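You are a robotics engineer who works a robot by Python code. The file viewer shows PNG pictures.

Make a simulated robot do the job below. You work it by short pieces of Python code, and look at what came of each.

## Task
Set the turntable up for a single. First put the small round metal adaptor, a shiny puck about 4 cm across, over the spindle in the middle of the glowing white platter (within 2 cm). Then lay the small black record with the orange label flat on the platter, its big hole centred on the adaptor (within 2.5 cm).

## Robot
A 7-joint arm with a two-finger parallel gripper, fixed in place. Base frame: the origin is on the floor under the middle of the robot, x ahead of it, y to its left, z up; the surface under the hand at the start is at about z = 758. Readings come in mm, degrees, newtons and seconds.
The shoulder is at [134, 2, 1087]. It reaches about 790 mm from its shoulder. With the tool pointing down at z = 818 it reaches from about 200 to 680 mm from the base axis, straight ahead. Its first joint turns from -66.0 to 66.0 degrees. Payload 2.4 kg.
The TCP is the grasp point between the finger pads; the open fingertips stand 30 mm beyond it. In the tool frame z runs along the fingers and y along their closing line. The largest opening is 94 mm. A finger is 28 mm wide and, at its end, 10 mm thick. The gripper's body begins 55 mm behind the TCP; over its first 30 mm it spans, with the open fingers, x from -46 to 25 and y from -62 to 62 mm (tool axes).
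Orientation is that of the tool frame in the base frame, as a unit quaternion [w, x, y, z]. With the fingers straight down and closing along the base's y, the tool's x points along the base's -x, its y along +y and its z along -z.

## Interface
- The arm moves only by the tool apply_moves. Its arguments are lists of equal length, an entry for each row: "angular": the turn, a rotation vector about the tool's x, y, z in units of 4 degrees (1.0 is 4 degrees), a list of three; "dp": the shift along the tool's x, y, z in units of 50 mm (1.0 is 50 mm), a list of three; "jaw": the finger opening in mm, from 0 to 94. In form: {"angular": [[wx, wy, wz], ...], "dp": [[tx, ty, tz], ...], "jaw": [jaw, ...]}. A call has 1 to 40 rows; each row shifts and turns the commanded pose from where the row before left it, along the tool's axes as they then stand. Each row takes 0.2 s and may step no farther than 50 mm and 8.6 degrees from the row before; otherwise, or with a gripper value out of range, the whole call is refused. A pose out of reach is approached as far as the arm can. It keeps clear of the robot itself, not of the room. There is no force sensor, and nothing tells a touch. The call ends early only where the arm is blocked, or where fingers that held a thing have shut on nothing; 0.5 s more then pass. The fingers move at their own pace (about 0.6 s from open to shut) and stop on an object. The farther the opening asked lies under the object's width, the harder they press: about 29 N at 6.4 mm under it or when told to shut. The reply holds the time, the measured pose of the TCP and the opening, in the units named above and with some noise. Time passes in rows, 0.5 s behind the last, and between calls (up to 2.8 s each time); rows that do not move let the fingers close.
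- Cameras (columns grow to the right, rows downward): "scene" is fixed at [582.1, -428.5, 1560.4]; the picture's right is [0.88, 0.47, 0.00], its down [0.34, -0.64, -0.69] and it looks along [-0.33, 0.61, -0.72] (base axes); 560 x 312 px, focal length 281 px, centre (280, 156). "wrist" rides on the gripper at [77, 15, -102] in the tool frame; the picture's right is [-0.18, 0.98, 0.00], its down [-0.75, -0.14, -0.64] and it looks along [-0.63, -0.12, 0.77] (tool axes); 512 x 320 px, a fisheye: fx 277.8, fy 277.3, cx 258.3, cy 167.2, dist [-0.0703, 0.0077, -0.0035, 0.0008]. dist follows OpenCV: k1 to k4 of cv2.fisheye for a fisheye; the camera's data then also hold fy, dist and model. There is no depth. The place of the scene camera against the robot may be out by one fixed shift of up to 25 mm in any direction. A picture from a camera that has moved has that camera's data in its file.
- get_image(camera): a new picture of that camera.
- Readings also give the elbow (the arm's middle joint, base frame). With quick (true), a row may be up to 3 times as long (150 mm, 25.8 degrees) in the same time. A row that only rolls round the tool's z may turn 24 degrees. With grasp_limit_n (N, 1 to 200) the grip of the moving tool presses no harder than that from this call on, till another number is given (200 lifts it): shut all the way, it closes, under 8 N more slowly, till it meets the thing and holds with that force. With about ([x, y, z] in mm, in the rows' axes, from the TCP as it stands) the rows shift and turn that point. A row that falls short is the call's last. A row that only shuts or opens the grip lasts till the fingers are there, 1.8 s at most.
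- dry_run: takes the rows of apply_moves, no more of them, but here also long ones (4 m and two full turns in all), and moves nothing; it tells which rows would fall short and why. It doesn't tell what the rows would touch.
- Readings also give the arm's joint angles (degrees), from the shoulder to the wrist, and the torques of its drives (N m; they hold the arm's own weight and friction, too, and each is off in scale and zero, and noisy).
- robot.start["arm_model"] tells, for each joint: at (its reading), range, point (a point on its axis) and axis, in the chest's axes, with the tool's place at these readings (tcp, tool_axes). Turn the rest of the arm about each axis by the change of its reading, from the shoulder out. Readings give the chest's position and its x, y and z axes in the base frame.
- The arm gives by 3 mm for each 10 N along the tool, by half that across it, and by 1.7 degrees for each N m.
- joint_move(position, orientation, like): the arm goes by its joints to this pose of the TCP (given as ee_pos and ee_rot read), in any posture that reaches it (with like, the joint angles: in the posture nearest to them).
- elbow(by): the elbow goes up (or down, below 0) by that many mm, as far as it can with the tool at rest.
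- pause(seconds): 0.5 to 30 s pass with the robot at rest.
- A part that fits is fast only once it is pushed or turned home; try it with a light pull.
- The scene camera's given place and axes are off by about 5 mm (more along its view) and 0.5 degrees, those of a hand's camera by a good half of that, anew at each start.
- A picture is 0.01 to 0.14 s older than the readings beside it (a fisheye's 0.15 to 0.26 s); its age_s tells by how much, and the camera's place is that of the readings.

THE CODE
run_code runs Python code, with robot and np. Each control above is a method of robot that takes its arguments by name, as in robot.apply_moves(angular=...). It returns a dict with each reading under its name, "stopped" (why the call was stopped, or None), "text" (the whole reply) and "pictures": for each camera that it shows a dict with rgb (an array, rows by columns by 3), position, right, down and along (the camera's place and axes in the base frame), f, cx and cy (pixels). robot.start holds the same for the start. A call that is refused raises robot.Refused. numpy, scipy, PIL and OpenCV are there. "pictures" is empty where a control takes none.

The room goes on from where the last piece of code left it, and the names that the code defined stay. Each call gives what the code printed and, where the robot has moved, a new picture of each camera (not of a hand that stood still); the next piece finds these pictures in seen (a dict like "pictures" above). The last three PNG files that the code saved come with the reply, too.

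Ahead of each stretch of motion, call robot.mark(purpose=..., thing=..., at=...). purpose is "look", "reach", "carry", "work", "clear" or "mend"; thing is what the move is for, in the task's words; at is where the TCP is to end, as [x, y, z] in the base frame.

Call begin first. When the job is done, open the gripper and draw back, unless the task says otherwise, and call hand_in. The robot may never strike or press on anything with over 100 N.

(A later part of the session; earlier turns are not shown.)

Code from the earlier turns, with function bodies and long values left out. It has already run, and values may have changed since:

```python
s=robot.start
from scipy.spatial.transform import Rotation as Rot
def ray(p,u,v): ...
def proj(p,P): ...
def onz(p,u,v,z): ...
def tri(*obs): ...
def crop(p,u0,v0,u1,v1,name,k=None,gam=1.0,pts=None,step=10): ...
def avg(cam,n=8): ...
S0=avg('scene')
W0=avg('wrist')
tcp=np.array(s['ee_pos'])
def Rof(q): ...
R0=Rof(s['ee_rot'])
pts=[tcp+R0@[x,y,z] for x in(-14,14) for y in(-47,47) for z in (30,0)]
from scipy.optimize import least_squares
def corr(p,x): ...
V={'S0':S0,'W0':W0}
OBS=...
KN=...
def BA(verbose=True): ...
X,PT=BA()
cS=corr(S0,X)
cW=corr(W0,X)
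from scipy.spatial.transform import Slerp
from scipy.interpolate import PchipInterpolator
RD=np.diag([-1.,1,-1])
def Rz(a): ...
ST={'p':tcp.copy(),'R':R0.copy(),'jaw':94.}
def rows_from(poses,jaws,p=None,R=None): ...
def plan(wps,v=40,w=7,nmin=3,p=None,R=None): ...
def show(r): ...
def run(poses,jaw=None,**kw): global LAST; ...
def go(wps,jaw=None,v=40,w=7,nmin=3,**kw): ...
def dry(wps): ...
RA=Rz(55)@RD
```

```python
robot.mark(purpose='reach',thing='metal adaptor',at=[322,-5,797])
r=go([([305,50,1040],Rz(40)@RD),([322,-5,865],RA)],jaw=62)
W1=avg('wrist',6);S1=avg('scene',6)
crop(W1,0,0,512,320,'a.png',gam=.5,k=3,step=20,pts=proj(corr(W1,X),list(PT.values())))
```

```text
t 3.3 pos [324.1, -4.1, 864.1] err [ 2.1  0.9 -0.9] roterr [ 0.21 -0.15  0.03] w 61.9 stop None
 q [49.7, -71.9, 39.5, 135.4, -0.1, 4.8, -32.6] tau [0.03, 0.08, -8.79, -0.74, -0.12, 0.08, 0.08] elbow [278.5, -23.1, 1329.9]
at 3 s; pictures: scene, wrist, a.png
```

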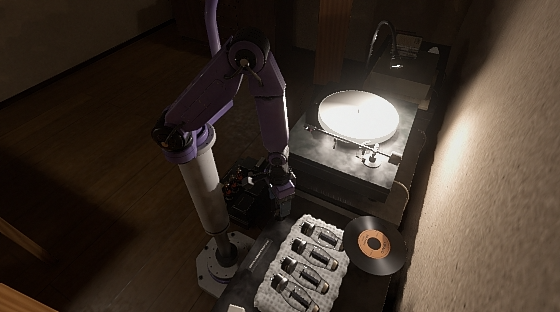

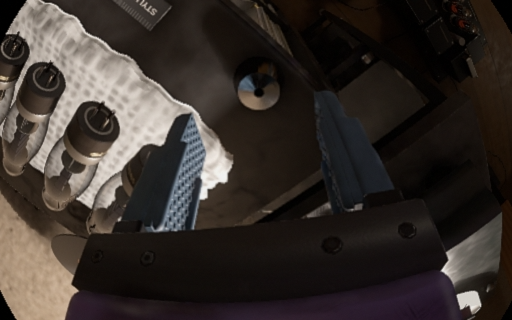

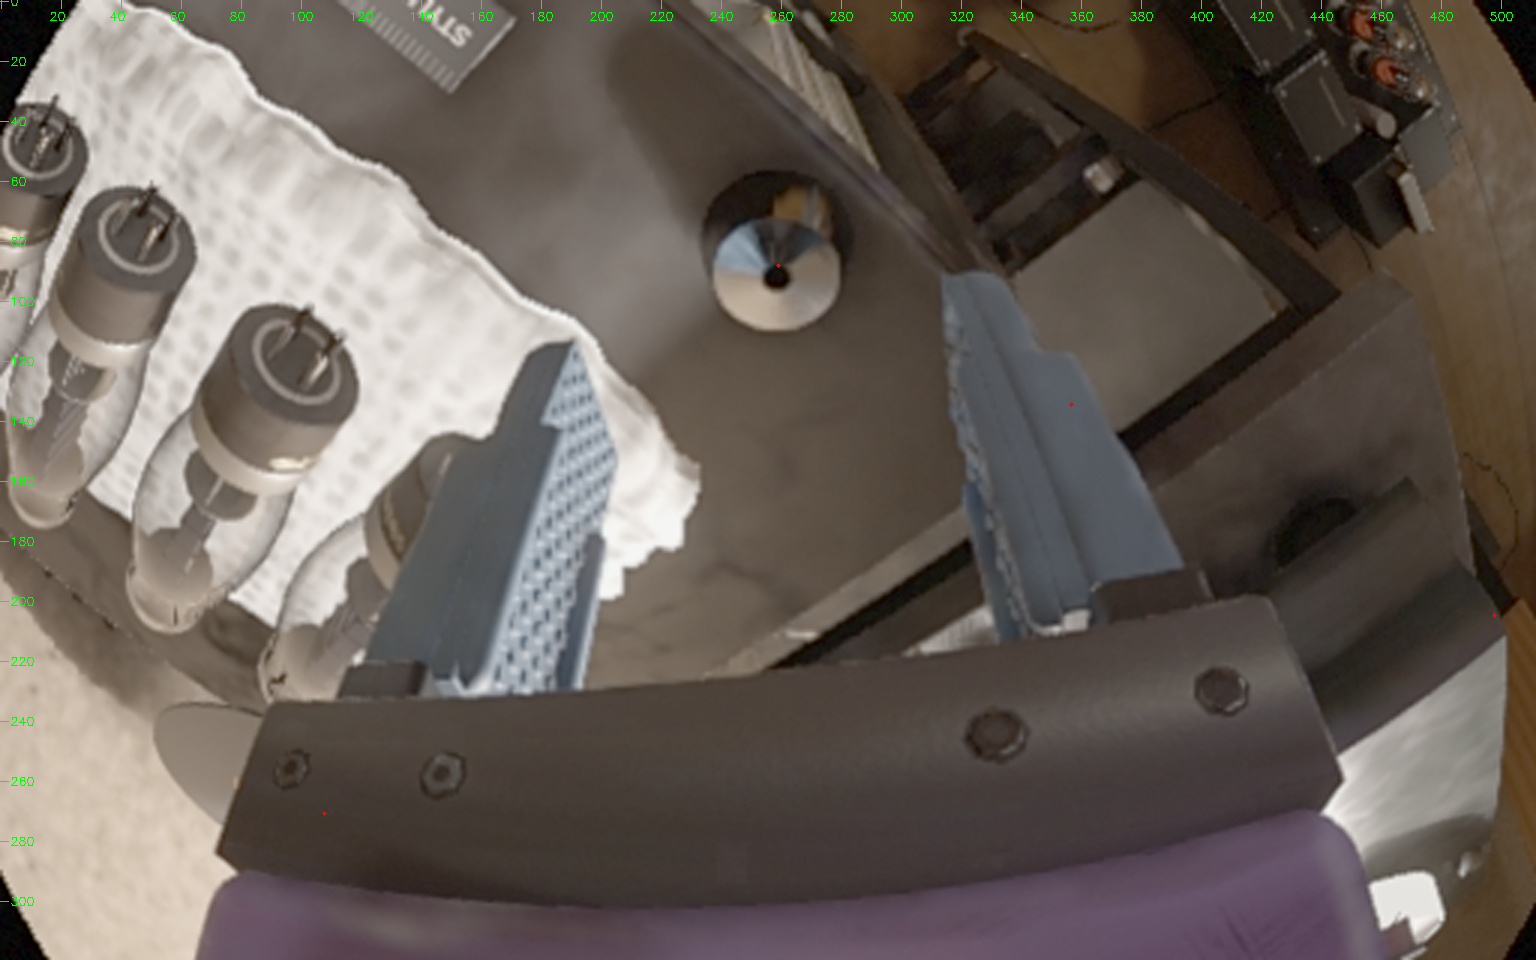

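```python
crop(W1,222,48,296,120,'a.png',gam=.5,step=5)
crop(S1,255,165,310,230,'b.png',gam=.45,step=5)
crop(W1,440,170,512,260,'c.png',gam=.5)
```

```text
at 3 s; pictures: a.png, b.png, c.png
```

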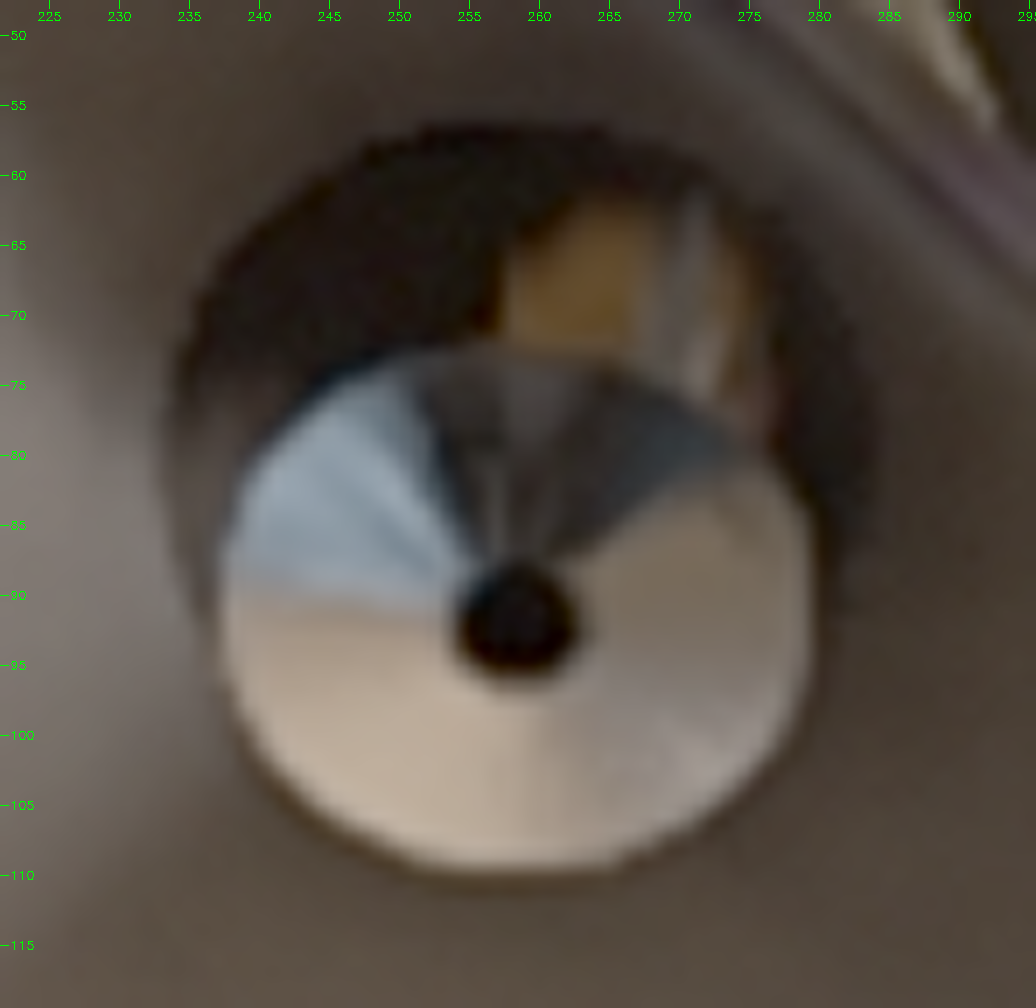

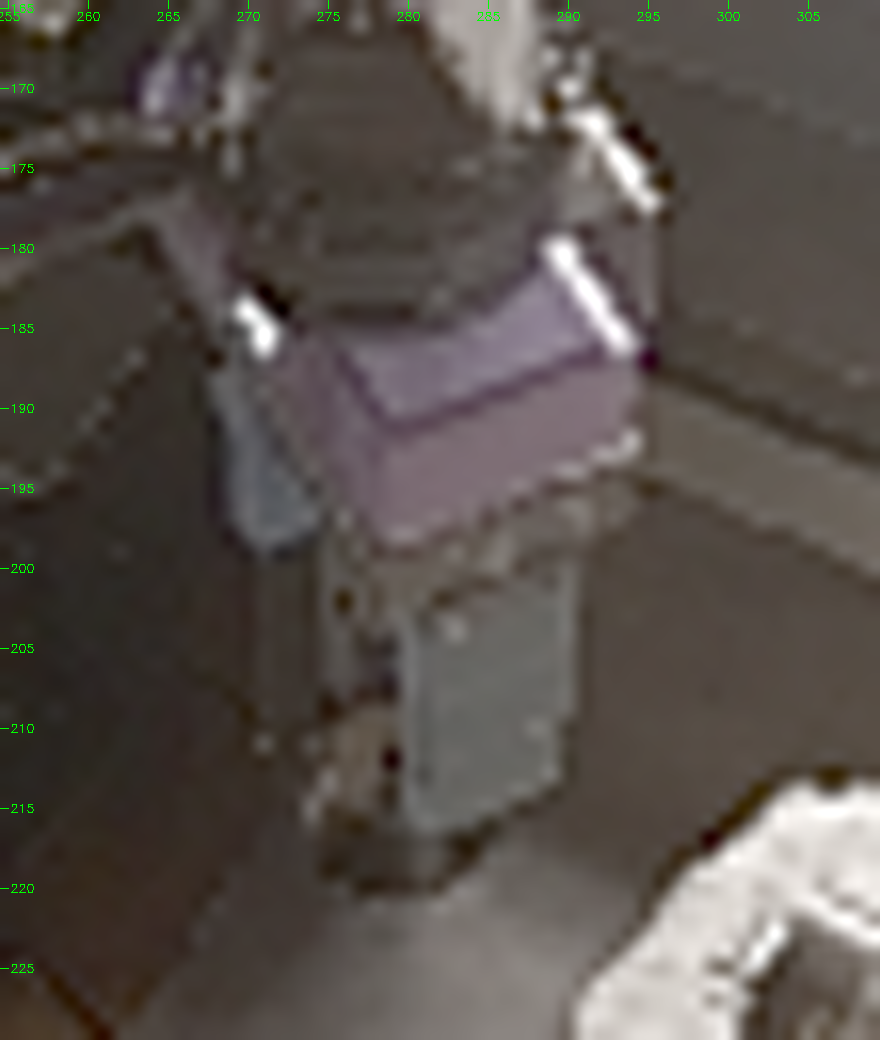

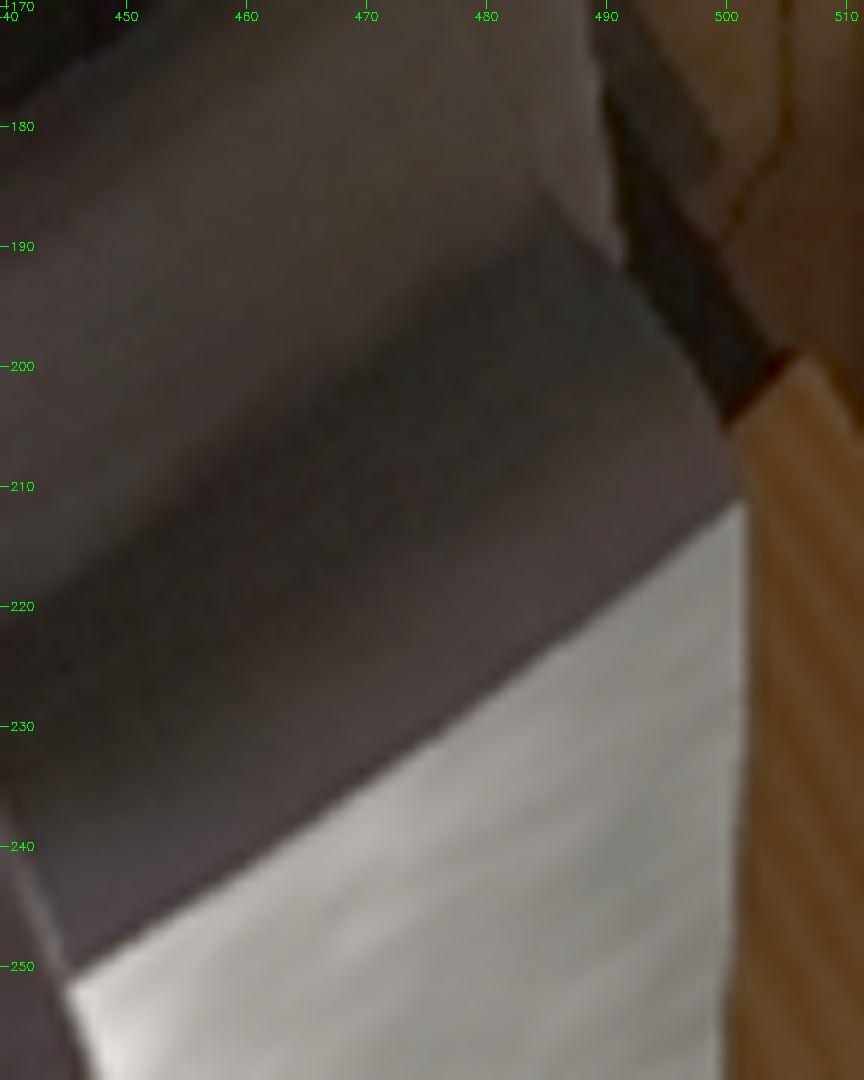

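```python
V['W1']=W1;V['S1']=S1
OBS['puck'].append(('W1',258.4,92.0));OBS['pl1'].append(('W1',501.5,210.8))
p1=np.array(r['ee_pos']);R1=Rof(r['ee_rot'])
print(proj(corr(S1,X),[p1+R1@[x,-43,30] for x in(-14,14)]))
KN+=[('S1',p1+R1@[-14,-43,30],289.5,213.3,1),('S1',p1+R1@[14,-43,30],280.5,216.7,1)]
X,PT=BA()
c=corr(W1,X)
def circ(P):
    P=np.array(P)[:,:2];A=np.c_[2*P,np.ones(len(P))];k=np.linalg.lstsq(A,(P**2).sum(1),rcond=None)[0];rr=np.sqrt(k[2]+k[0]**2+k[1]**2);return k[:2].round(2),round(rr,2),np.std(np.linalg.norm(P-k[:2],axis=1)).round(2)
top=[(237.3,90),(279.6,91),(258,109.8),(256,72),(243,104.5),(274,104),(243,77.2),(273,78.5)]
bot=[(233,78),(284,78),(258,56.3),(240,63.5),(276,62.5),(235,90)]
print(circ([onz(c,*a,PT['puck'][2]) for a in top]))
for z in(754,758,762,766):print(z,circ([onz(c,*a,z) for a in bot]))
print(circ([onz(c,*a,PT['puck'][2]) for a in [(254,92),(263,92),(258.4,87.8),(258.4,96.3)]]))
g=robot.get_image(camera='wrist');print(g['text'])
```

```text
[[290.24748958 212.31052628]
 [282.03957348 215.99415723]]
cal [-15.17   0.78  -4.22   0.37  -0.51   0.32   1.35  -1.66   1.3   -0.36   0.05  -0.18] [5.25 5.97 3.28 0.37 0.34 0.19 0.86 0.78 1.34 0.19 0.2  0.22]
res [-0.1  0.3  0.2  0.7  0.2 -0.1  0.  -0.  -0.  -0.  -0.2  0.1  0.1  0.1 -0.8 -1.2 -0.1 -0.  -0.5 -0.  -0.5  0.3  0.3  0.3  0.3 -0.  -0.1 -0.1 -0.7  0.4 -0.6
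  0.1  0.9 -0.2  0.8 -0.2 -0.4  0.1  0.3 -0.3  0.2 -0.6 -0.1 -0.1  0.3  0.1  1.   0.3]
puck [323.8  -4.1 791.7] [0.9 1.1 2.6]
rec [615.6   7.9 832.1] [2.1 2.2 3.3]
sp [411.3 479.8 895.8] [2.5 3.1 3.9]
pl1 [208.8 190.9 866.4] [1.1 1.5 1.3]
pl2 [608.8 187.3 865. ] [2.3 2.2 3.1]
cab [298.7  99.5 764.5] [1.6 1.8 3.3]
(array([323.83,  -4.52]), np.float64(14.51), np.float64(0.25))
754 (array([328.77,   0.51]), np.float64(21.02), np.float64(0.19))
758 (array([327.59,  -0.65]), np.float64(20.62), np.float64(0.18))
762 (array([326.4,  -1.8]), np.float64(20.22), np.float64(0.18))
766 (array([325.21,  -2.95]), np.float64(19.82), np.float64(0.18))
(array([323.91,  -4.06]), np.float64(3.17), np.float64(0.1))
taken
at 3 s; pictures: none, as the robot has not moved
```

```python
crop(W0,80,85,190,165,'a.png',gam=.55,step=5)
crop(W1,0,0,190,160,'b.png',gam=.55)
crop(S0,240,205,330,295,'c.png',gam=.55,step=5)
for i in range(3):
    g=robot.get_image(camera='wrist')['pictures']['wrist'];print(g['position'],g['along'])
print(p1+R1@[77,15,-102])
```

```text
[267.6 -60.8 966.4] [ 0.4623  0.4506 -0.7637]
[267.6 -60.8 966.4] [ 0.4623  0.4506 -0.7637]
[267.6 -60.8 966.4] [ 0.4623  0.4506 -0.7637]
[267.4050375  -58.96553131 965.75360151]
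at 3 s; pictures: a.png, b.png, c.png
```

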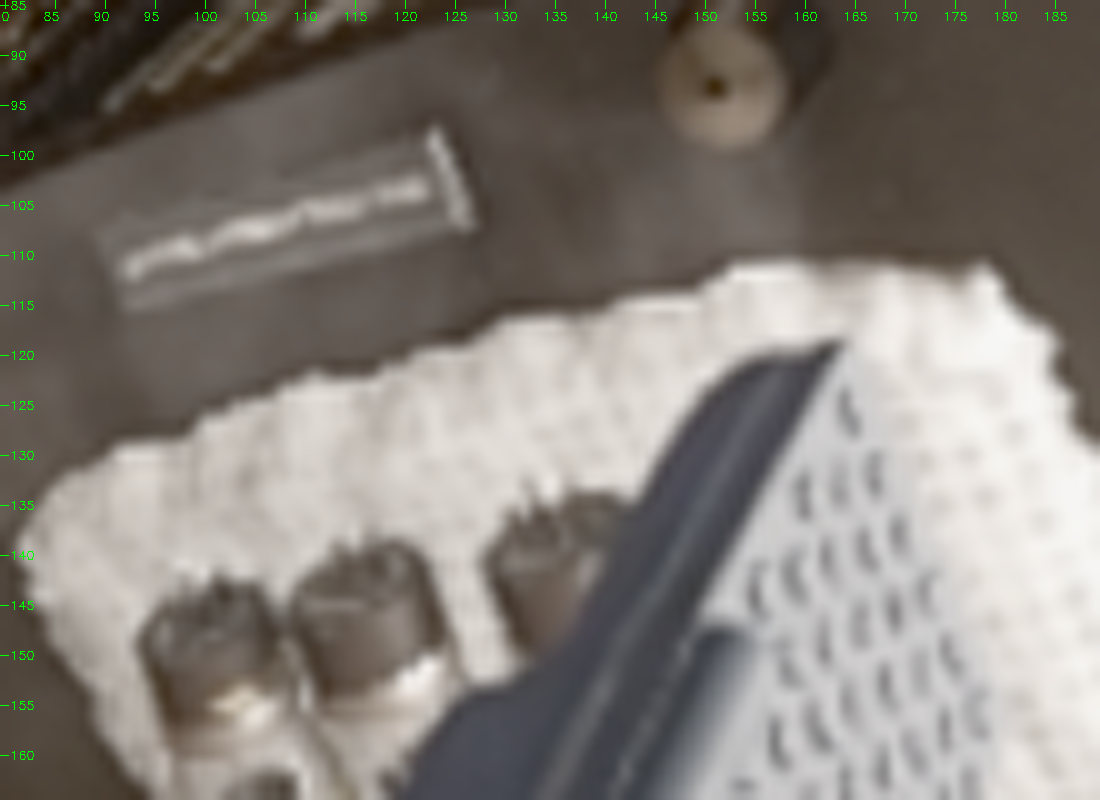

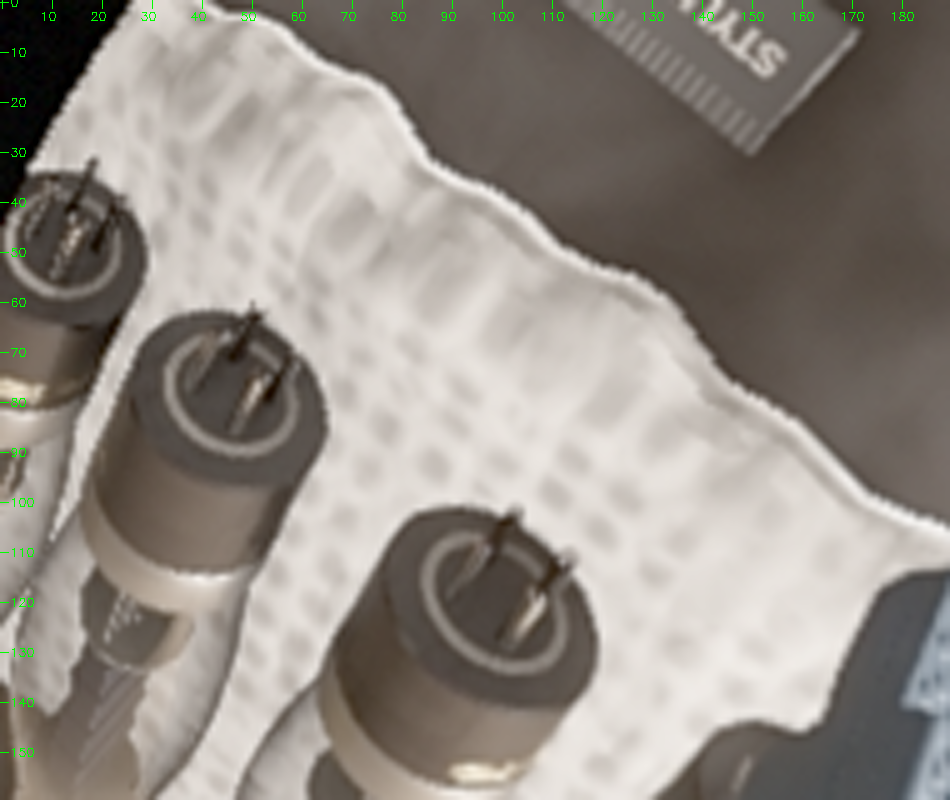

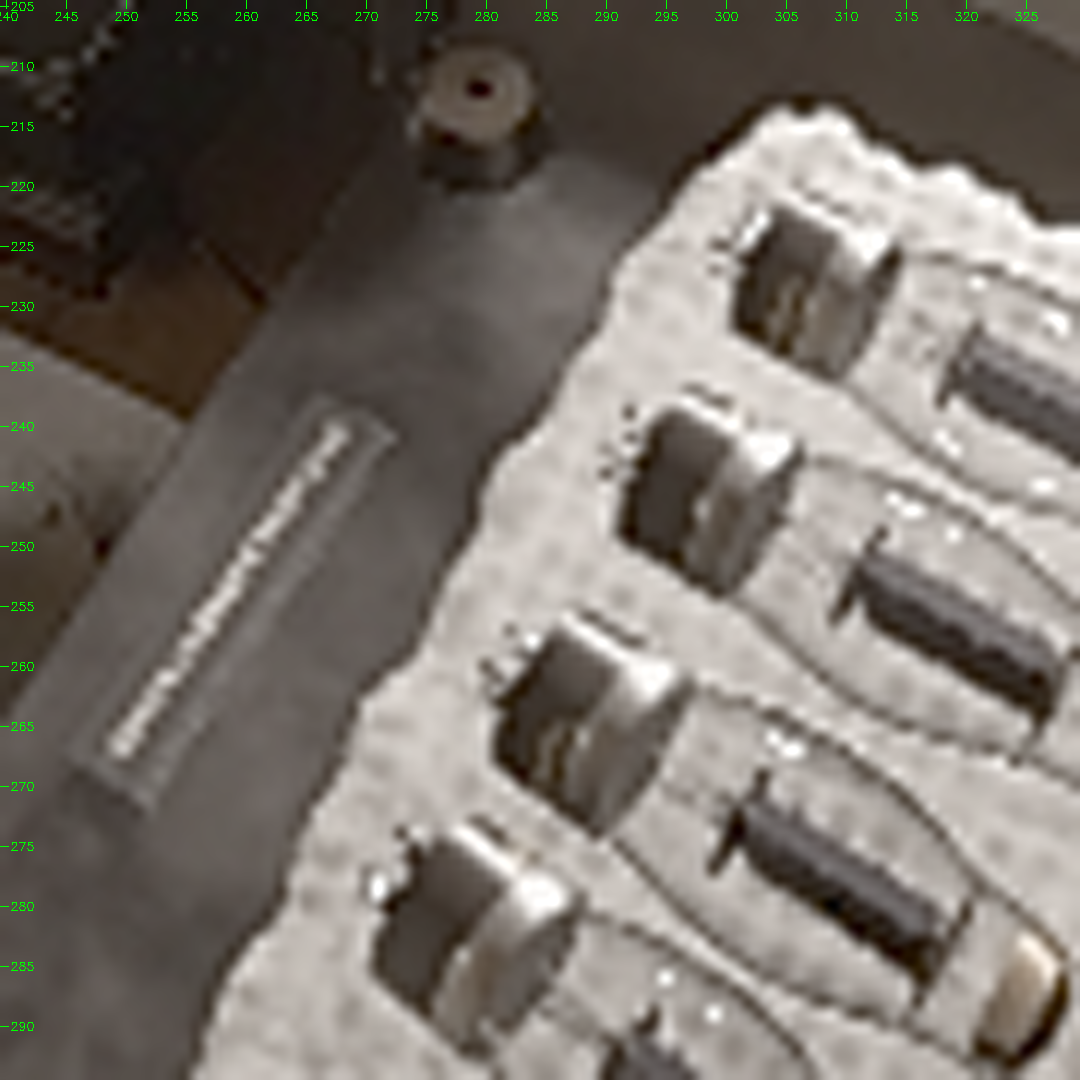

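```python
OBS['br1']=[('W0',126.6,107.4),('W1',149.7,30.3),('S0',272.3,240.7)]
OBS['br2']=[('W0',123.3,97.2),('W1',171,6),('S0',266.5,237.5)]
OBS['tb3']=[('W0',116,144),('W1',45.7,78)]
OBS['tb4']=[('W0',100.2,147.5),('W1',12.3,48)]
X,PT=BA()
c=corr(W1,X)
print(circ([onz(c,*a,PT['puck'][2]) for a in top]))
for z in(758,762,766,770):print(z,circ([onz(c,*a,z) for a in bot]))
def axes(p):
    A=np.array([p['right'],p['down'],p['along']]).T;U,_,Vt=np.linalg.svd(A);return U@Vt
MR=RD.T@axes(W0);MP=RD.T@(W0['position']-np.array([220.8,243.3,1197.4]))
def tcpof(p):
    R=axes(p)@MR.T;return p['position']-R@MP,R
print(MP,tcpof(W1)[0],np.degrees(Rot.from_matrix(tcpof(W1)[1]@RA.T).as_rotvec()))
```

```text
cal [-15.52  -0.62  -6.28   0.25  -0.51   0.41   1.79  -1.81   1.77  -0.43  -0.1   -0.26] [5.15 5.87 2.99 0.36 0.34 0.17 0.75 0.71 1.29 0.14 0.13 0.22]
res [ 0.  -0.5  0.3  0.4 -0.  -0.2  0.1 -0.1 -0.1 -0.1 -0.2  0.2  0.1  0.1 -0.6 -1.  -0.1 -0.  -0.4 -0.  -0.5  0.3  0.3  0.3  0.4 -0.1 -0.2 -0.2 -0.7 -0.4  0.1
  0.2  0.2  0.3  0.1  1.   0.3  0.1 -1.1  0.5  0.1 -0.2 -0.1  0.  -0.   0.   0.   0.  -0.7  0.5 -0.6  0.2  0.8 -0.2  0.8 -0.2 -0.5 -0.   0.4 -0.4  0.4 -0.6
 -0.2 -0.2  0.5 -0.3  1.3  0. ]
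puck [323.6  -4.6 793.1] [0.9 0.9 2.1]
rec [616.1   6.4 832.5] [2.  1.8 2.7]
sp [411.9 478.7 895.1] [2.5 2.6 3.7]
pl1 [209.3 189.9 866.1] [1.  1.2 1.3]
pl2 [609.5 186.  864.9] [2.2 1.8 2.6]
cab [299.1  98.1 764.8] [1.5 1.5 3.1]
br1 [347.2 -93.4 770.4] [1.2 1.  2.7]
br2 [323.2 -92.5 766.8] [1.  1.  2.9]
tb3 [ 423.8 -152.   796.4] [3.7 2.4 4.3]
tb4 [ 423.  -208.2  796.3] [4.8 4.7 5.5]
(array([323.62,  -4.88]), np.float64(14.37), np.float64(0.25))
758 (array([327.95,  -0.59]), np.float64(20.59), np.float64(0.19))
762 (array([326.75,  -1.74]), np.float64(20.19), np.float64(0.19))
766 (array([325.55,  -2.88]), np.float64(19.79), np.float64(0.18))
770 (array([324.35,  -4.03]), np.float64(19.39), np.float64(0.18))
[  77.2   14.8 -101.6] [324.35813543  -5.79139223 865.13792845] [ 0.08690439 -0.25790702  0.106482  ]
at 3 s; pictures: none, as the robot has not moved
```

```python
ST['p']=np.array([324.3,-5.3,864.8])
robot.mark(purpose='reach',thing='metal adaptor',at=[323.6,-4.8,803])
r=go([([323.6,-4.8,803],RA)],jaw=56,v=25)
W2=avg('wrist',6);S2=avg('scene',6)
print(tcpof(W2)[0])
crop(W2,0,0,512,320,'a.png',gam=.5,k=3,step=20,pts=proj(corr(W2,X),list(PT.values())))
crop(W2,190,70,330,190,'b.png',gam=.5,step=5)
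```

```text
t 4.8 pos [322.1, -5.4, 803.9] err [-1.5 -0.6  0.9] roterr [ 0.21 -0.15  0.03] w 55.8 stop None
 q [47.4, -69.4, 53.4, 132.5, 0.1, -6.1, -33.1] tau [0.57, -0.22, -9.04, 0.33, 0.11, -0.05, 0.02] elbow [324.7, -6.4, 1274.8]
[321.82472388  -4.90002215 805.15707706]
at 5 s; pictures: scene, wrist, a.png, b.png
```

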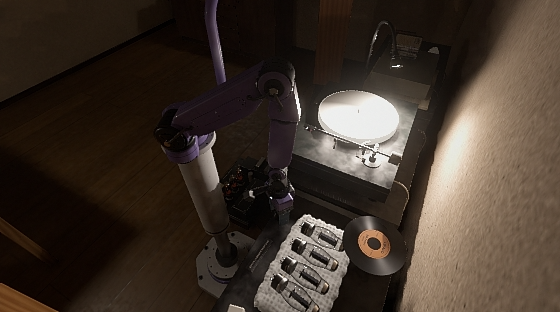

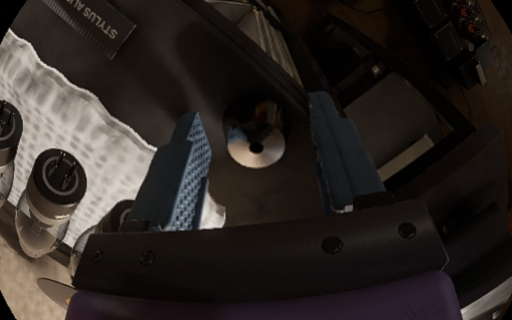

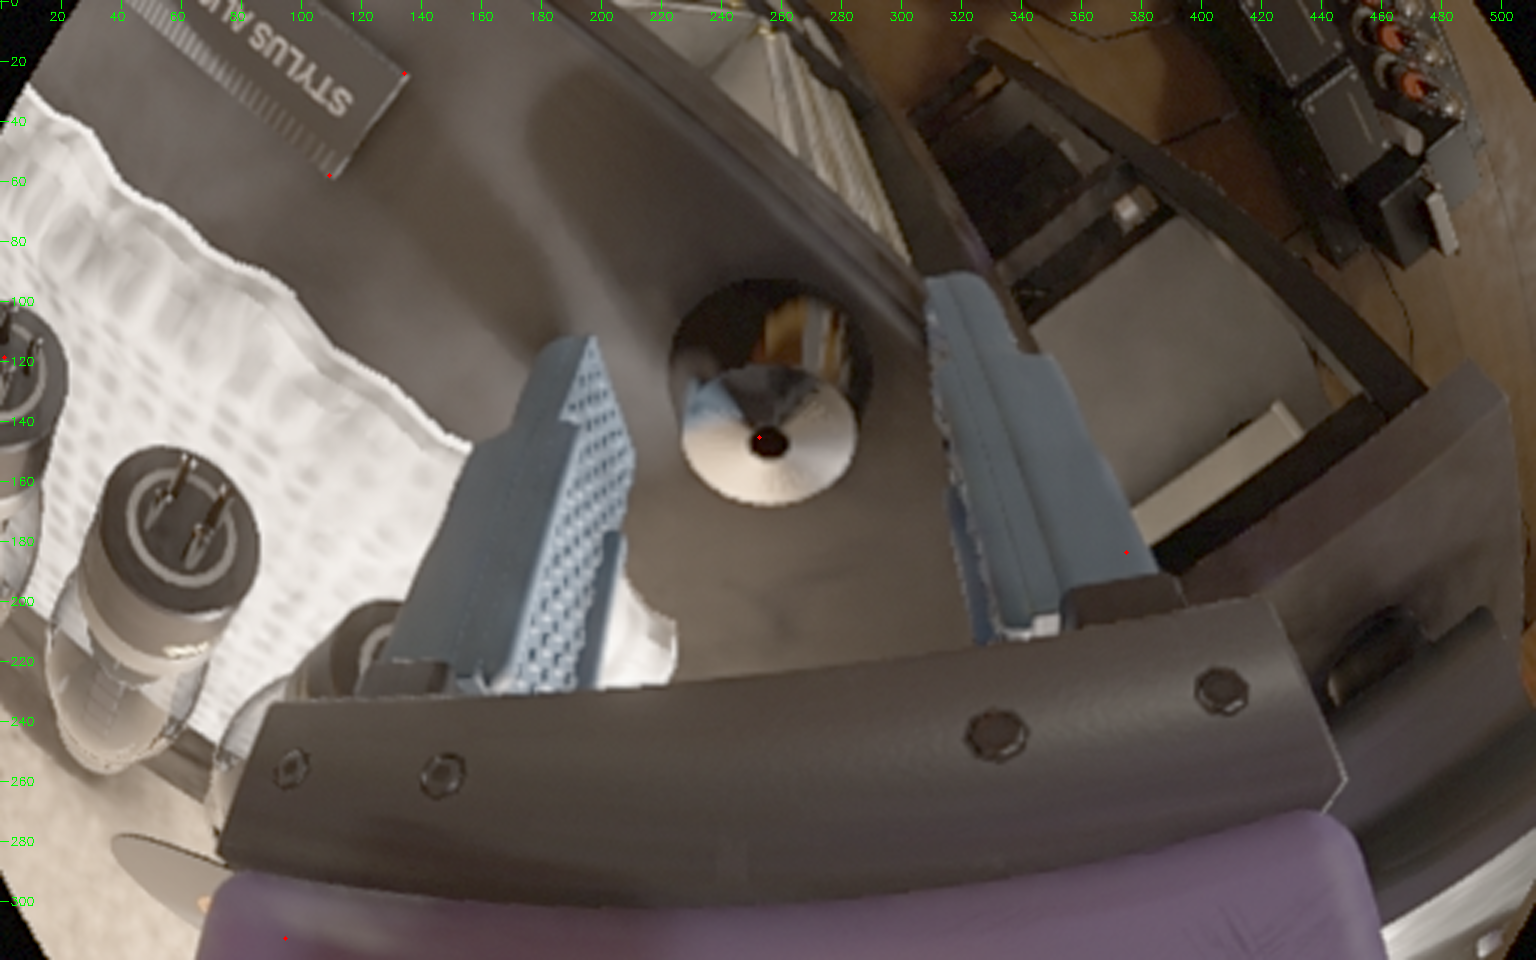

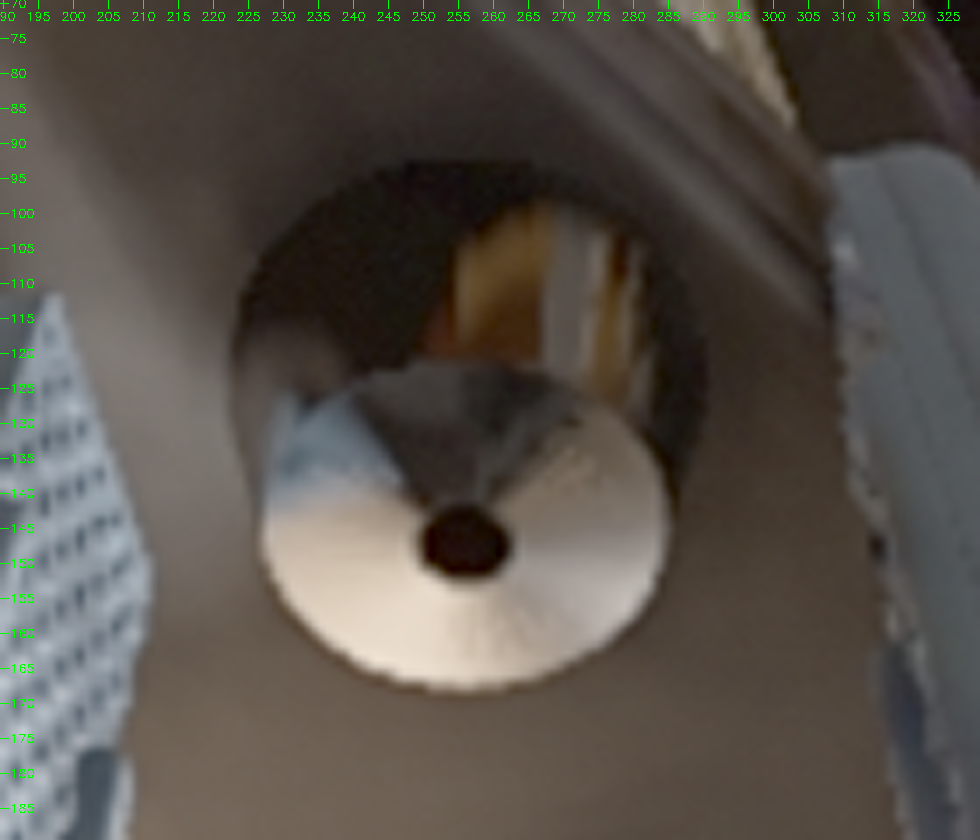

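```python
r=run([(ST['p'],ST['R'])],jaw=0,grasp_limit_n=15)
W3=avg('wrist',6)
print(tcpof(W3)[0])
crop(W3,190,70,330,190,'b.png',gam=.5,step=5)
```

```text
t 6.3 pos [322.2, -5.4, 804.1] err [-1.4 -0.6  1.1] roterr [-0.05  0.1   0.03] w 35.5 stop None
 q [47.2, -69.2, 53.3, 132.3, 0.5, -5.5, -33.5] tau [-0.09, 0.15, -9.11, -0.2, 0.03, 0.1, 0.06] elbow [324.7, -6.4, 1274.8]
[322.7355022   -5.68410307 805.42475131]
at 6 s; pictures: scene, wrist, b.png
```

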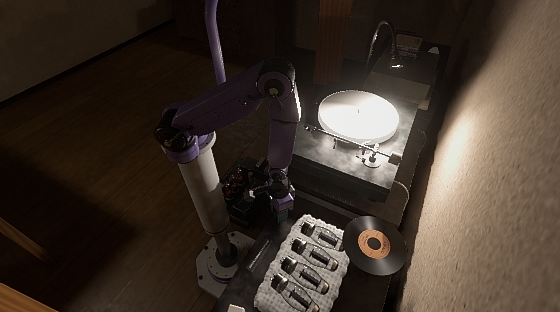

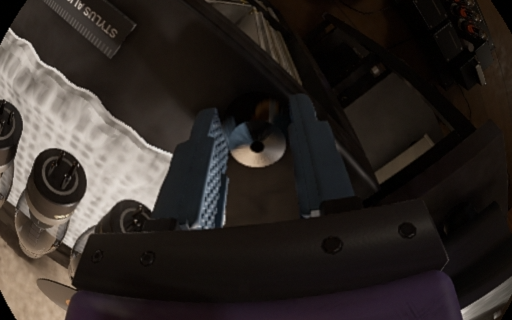

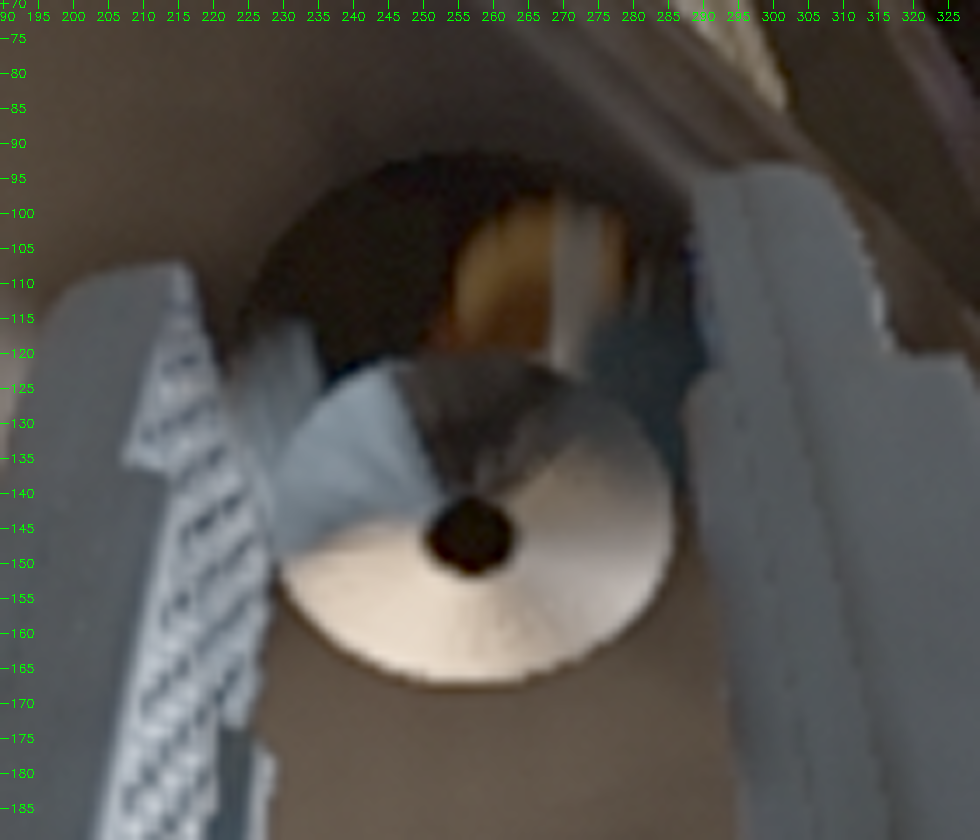

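```python
robot.mark(purpose='carry',thing='metal adaptor',at=[412,479,932])
r=go([([324,-3,880],RA),([338,110,1010],RA),([375,300,1035],RA),([412,479,1015],RA)],v=42)
W4=avg('wrist',6);S4=avg('scene',6)
print(tcpof(W4)[0])
crop(W4,0,0,512,320,'a.png',gam=.8,k=3,step=20,pts=proj(corr(W4,X),[PT['sp']]))
crop(W4,190,50,330,190,'b.png',gam=1,step=5)
```

```text
t 9.6 pos [384.2, 365.5, 1033.4] err [ -27.8 -113.5   18.4] roterr [-0.15  0.05 -0.13] w 7.5 stop stopped in row 14: the held thing left the tool; the commanded pose is now the measured one
 q [4.0, -60.3, 38.2, 79.5, 0.0, 62.4, 1.4] tau [0.1, 0.42, -12.14, -5.38, -0.13, 0.07, 0.09] elbow [246.1, 160.2, 1332.3]
[ 384.99308001  366.32345786 1033.35418191]
at 10 s; pictures: scene, wrist, a.png, b.png
```

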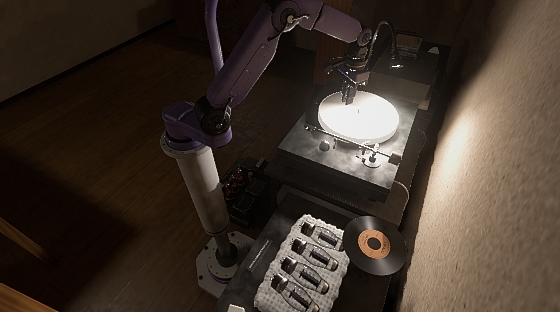

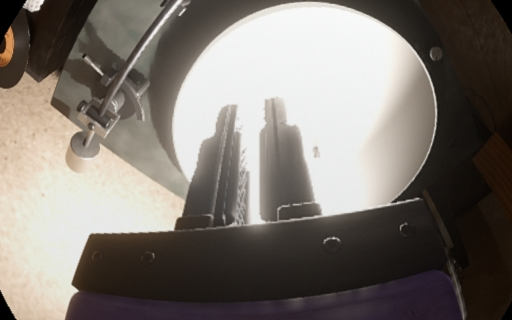

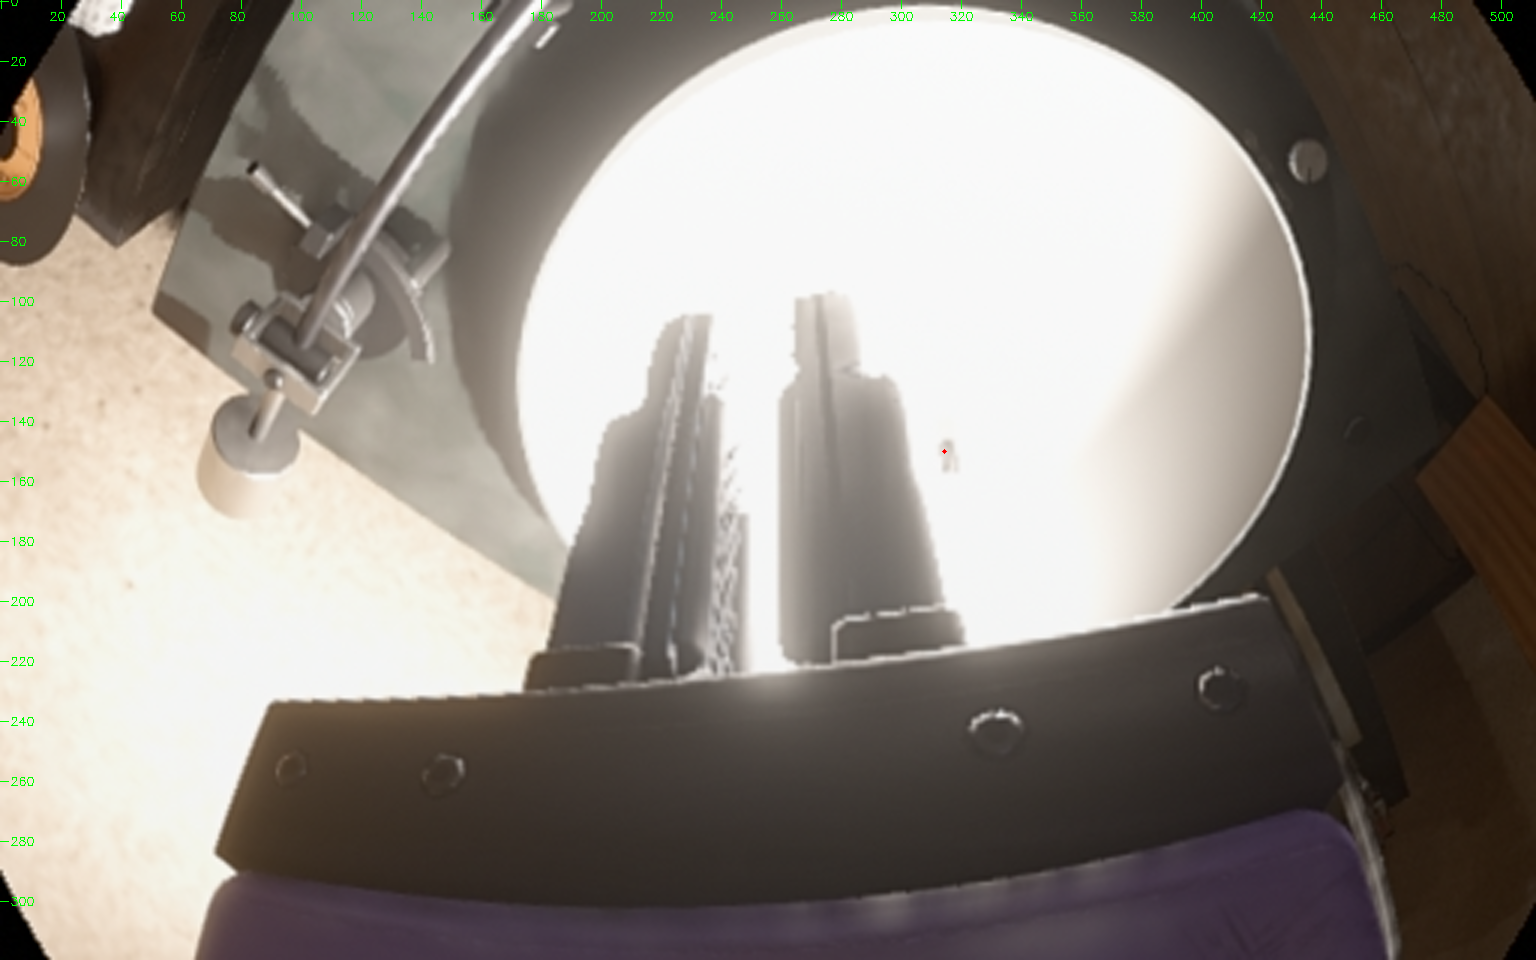

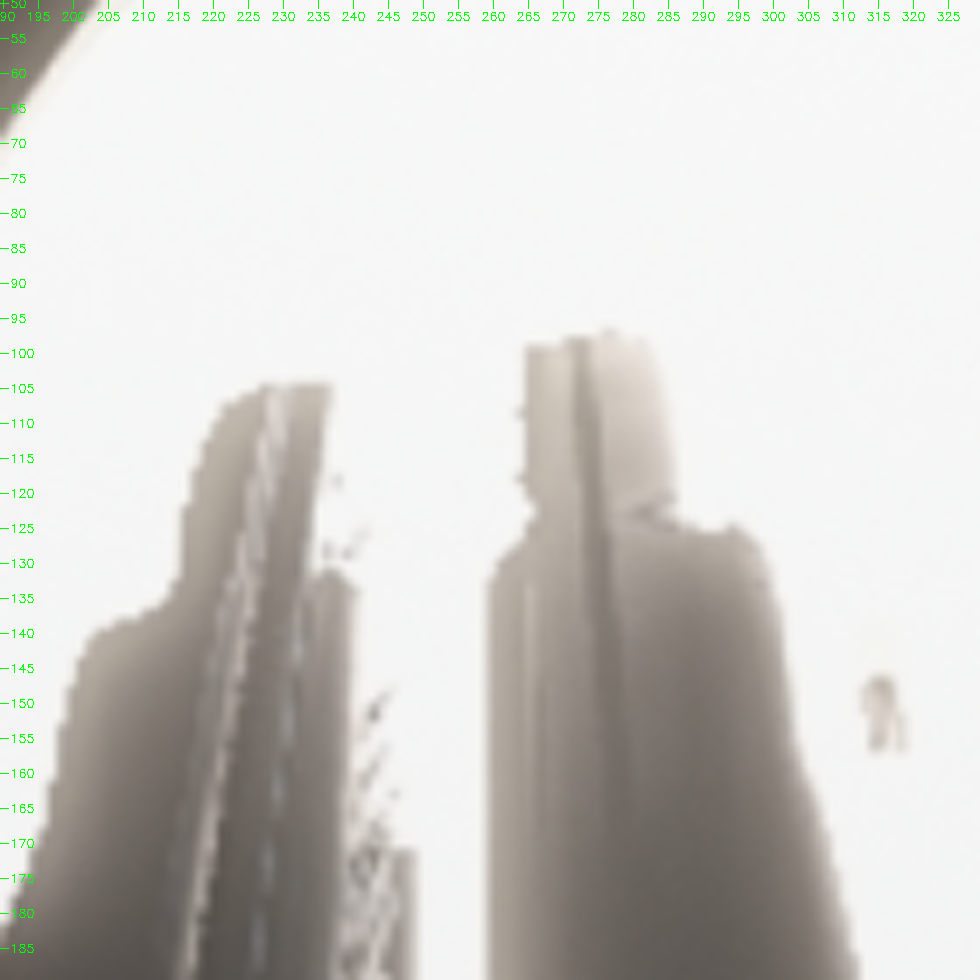

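```python
ST.update(p=(np.array(r['ee_pos'])+tcpof(W4)[0])/2,R=RA)
S4=avg('scene',8)
crop(S4,295,115,365,170,'a.png',gam=.6,step=5)
crop(S0,295,115,365,170,'b.png',gam=.6,step=5)
d=dict(S4);d['rgb']=np.abs(S4['rgb']-S0['rgb'])*3
crop(d,200,60,440,312,'c.png',gam=.8)
print(onz(corr(S4,X),324,146,875))
```

```text
[359.99700073 260.79494719 875.        ]
at 10 s; pictures: a.png, b.png, c.png
```

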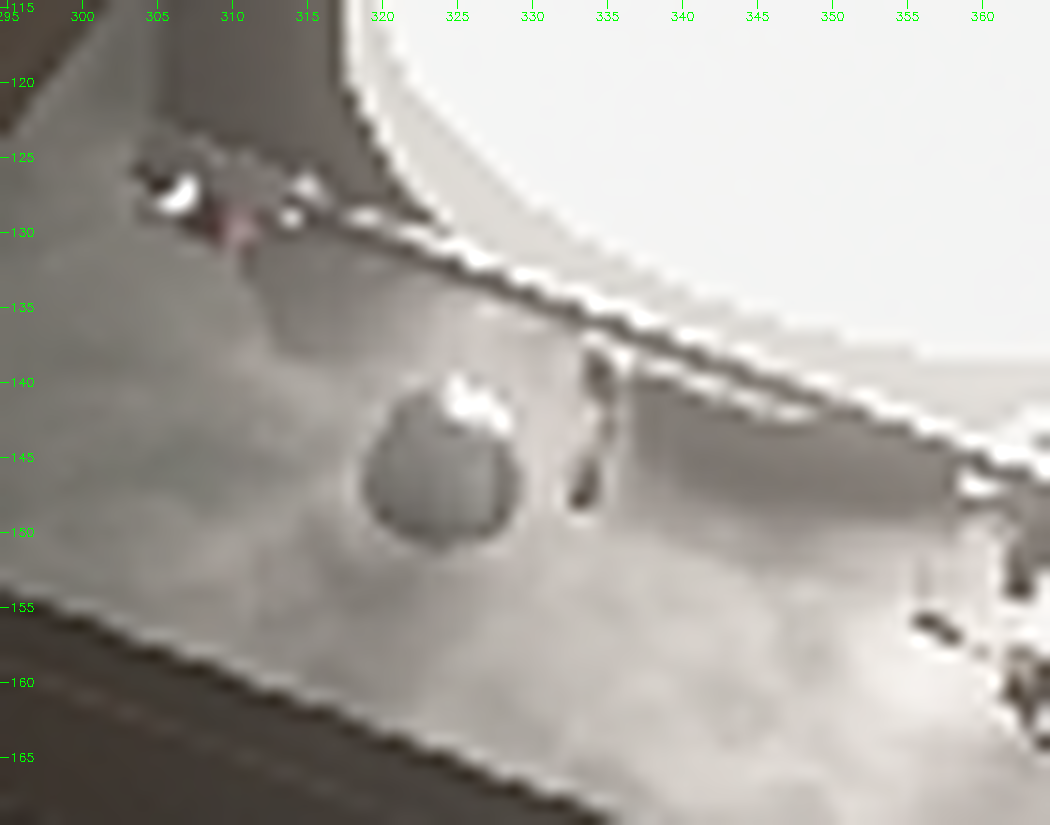

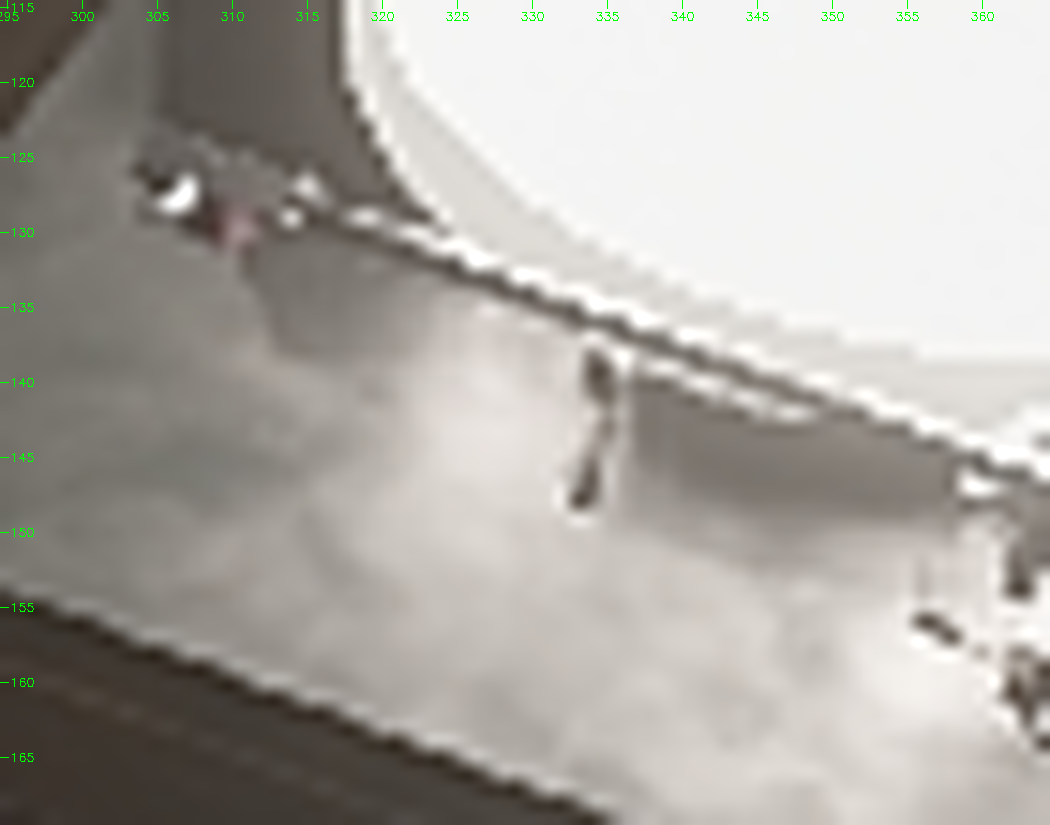

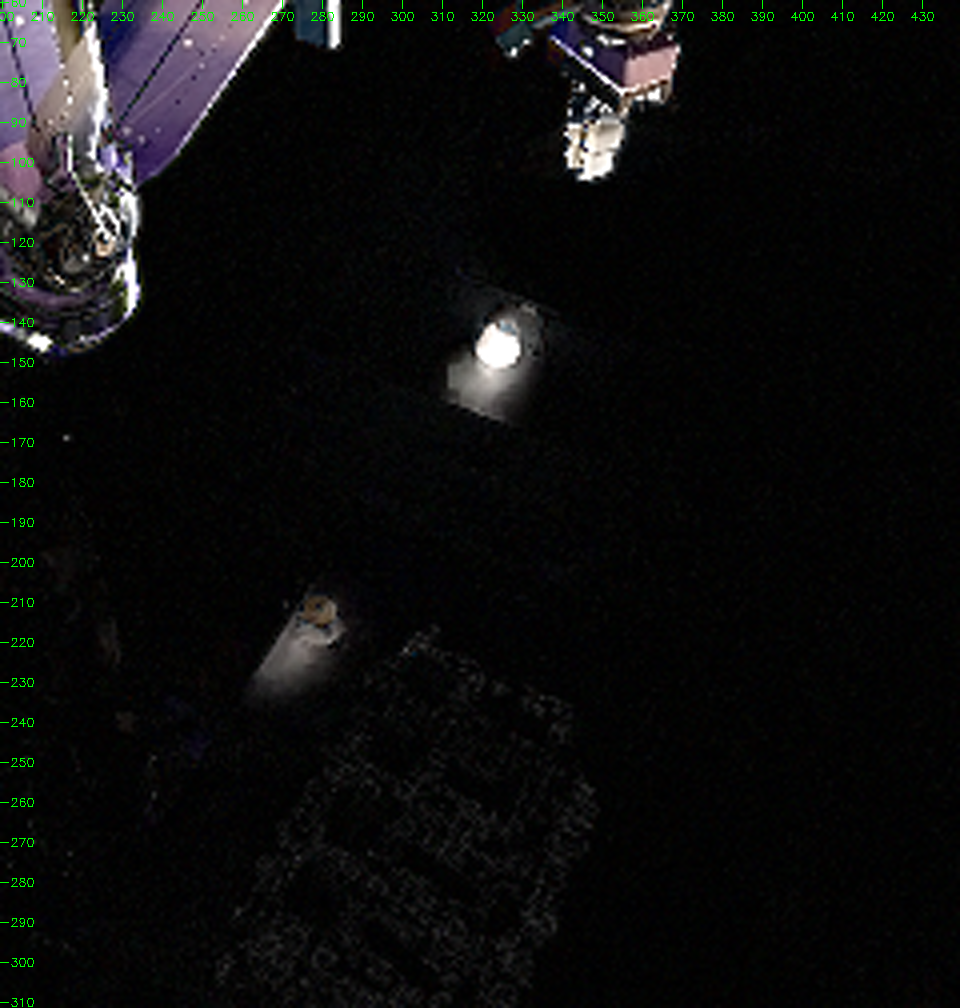

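```python
RB=Rz(90)@RD
robot.mark(purpose='mend',thing='metal adaptor',at=[360,255,900])
r=go([([360,255,990],RB)],jaw=54,v=35)
W5=avg('wrist',6);S5=avg('scene',6)
print(tcpof(W5)[0])
crop(W5,0,0,512,320,'a.png',gam=.7,k=3,step=20)
crop(W5,210,30,310,130,'b.png',gam=.7,step=5)
```

```text
t 11.5 pos [361.1, 255.1, 989.5] err [ 1.1  0.1 -0.5] roterr [-0.08 -0.08 -0.32] w 54.5 stop None
 q [18.6, -70.7, 30.4, 104.3, -0.2, 45.3, -37.5] tau [0.55, 0.65, -10.05, -4.86, 0.06, 0.01, 0.05] elbow [231.6, 92.6, 1358.2]
[361.41250788 256.18802483 989.00012962]
at 12 s; pictures: scene, wrist, a.png, b.png
```

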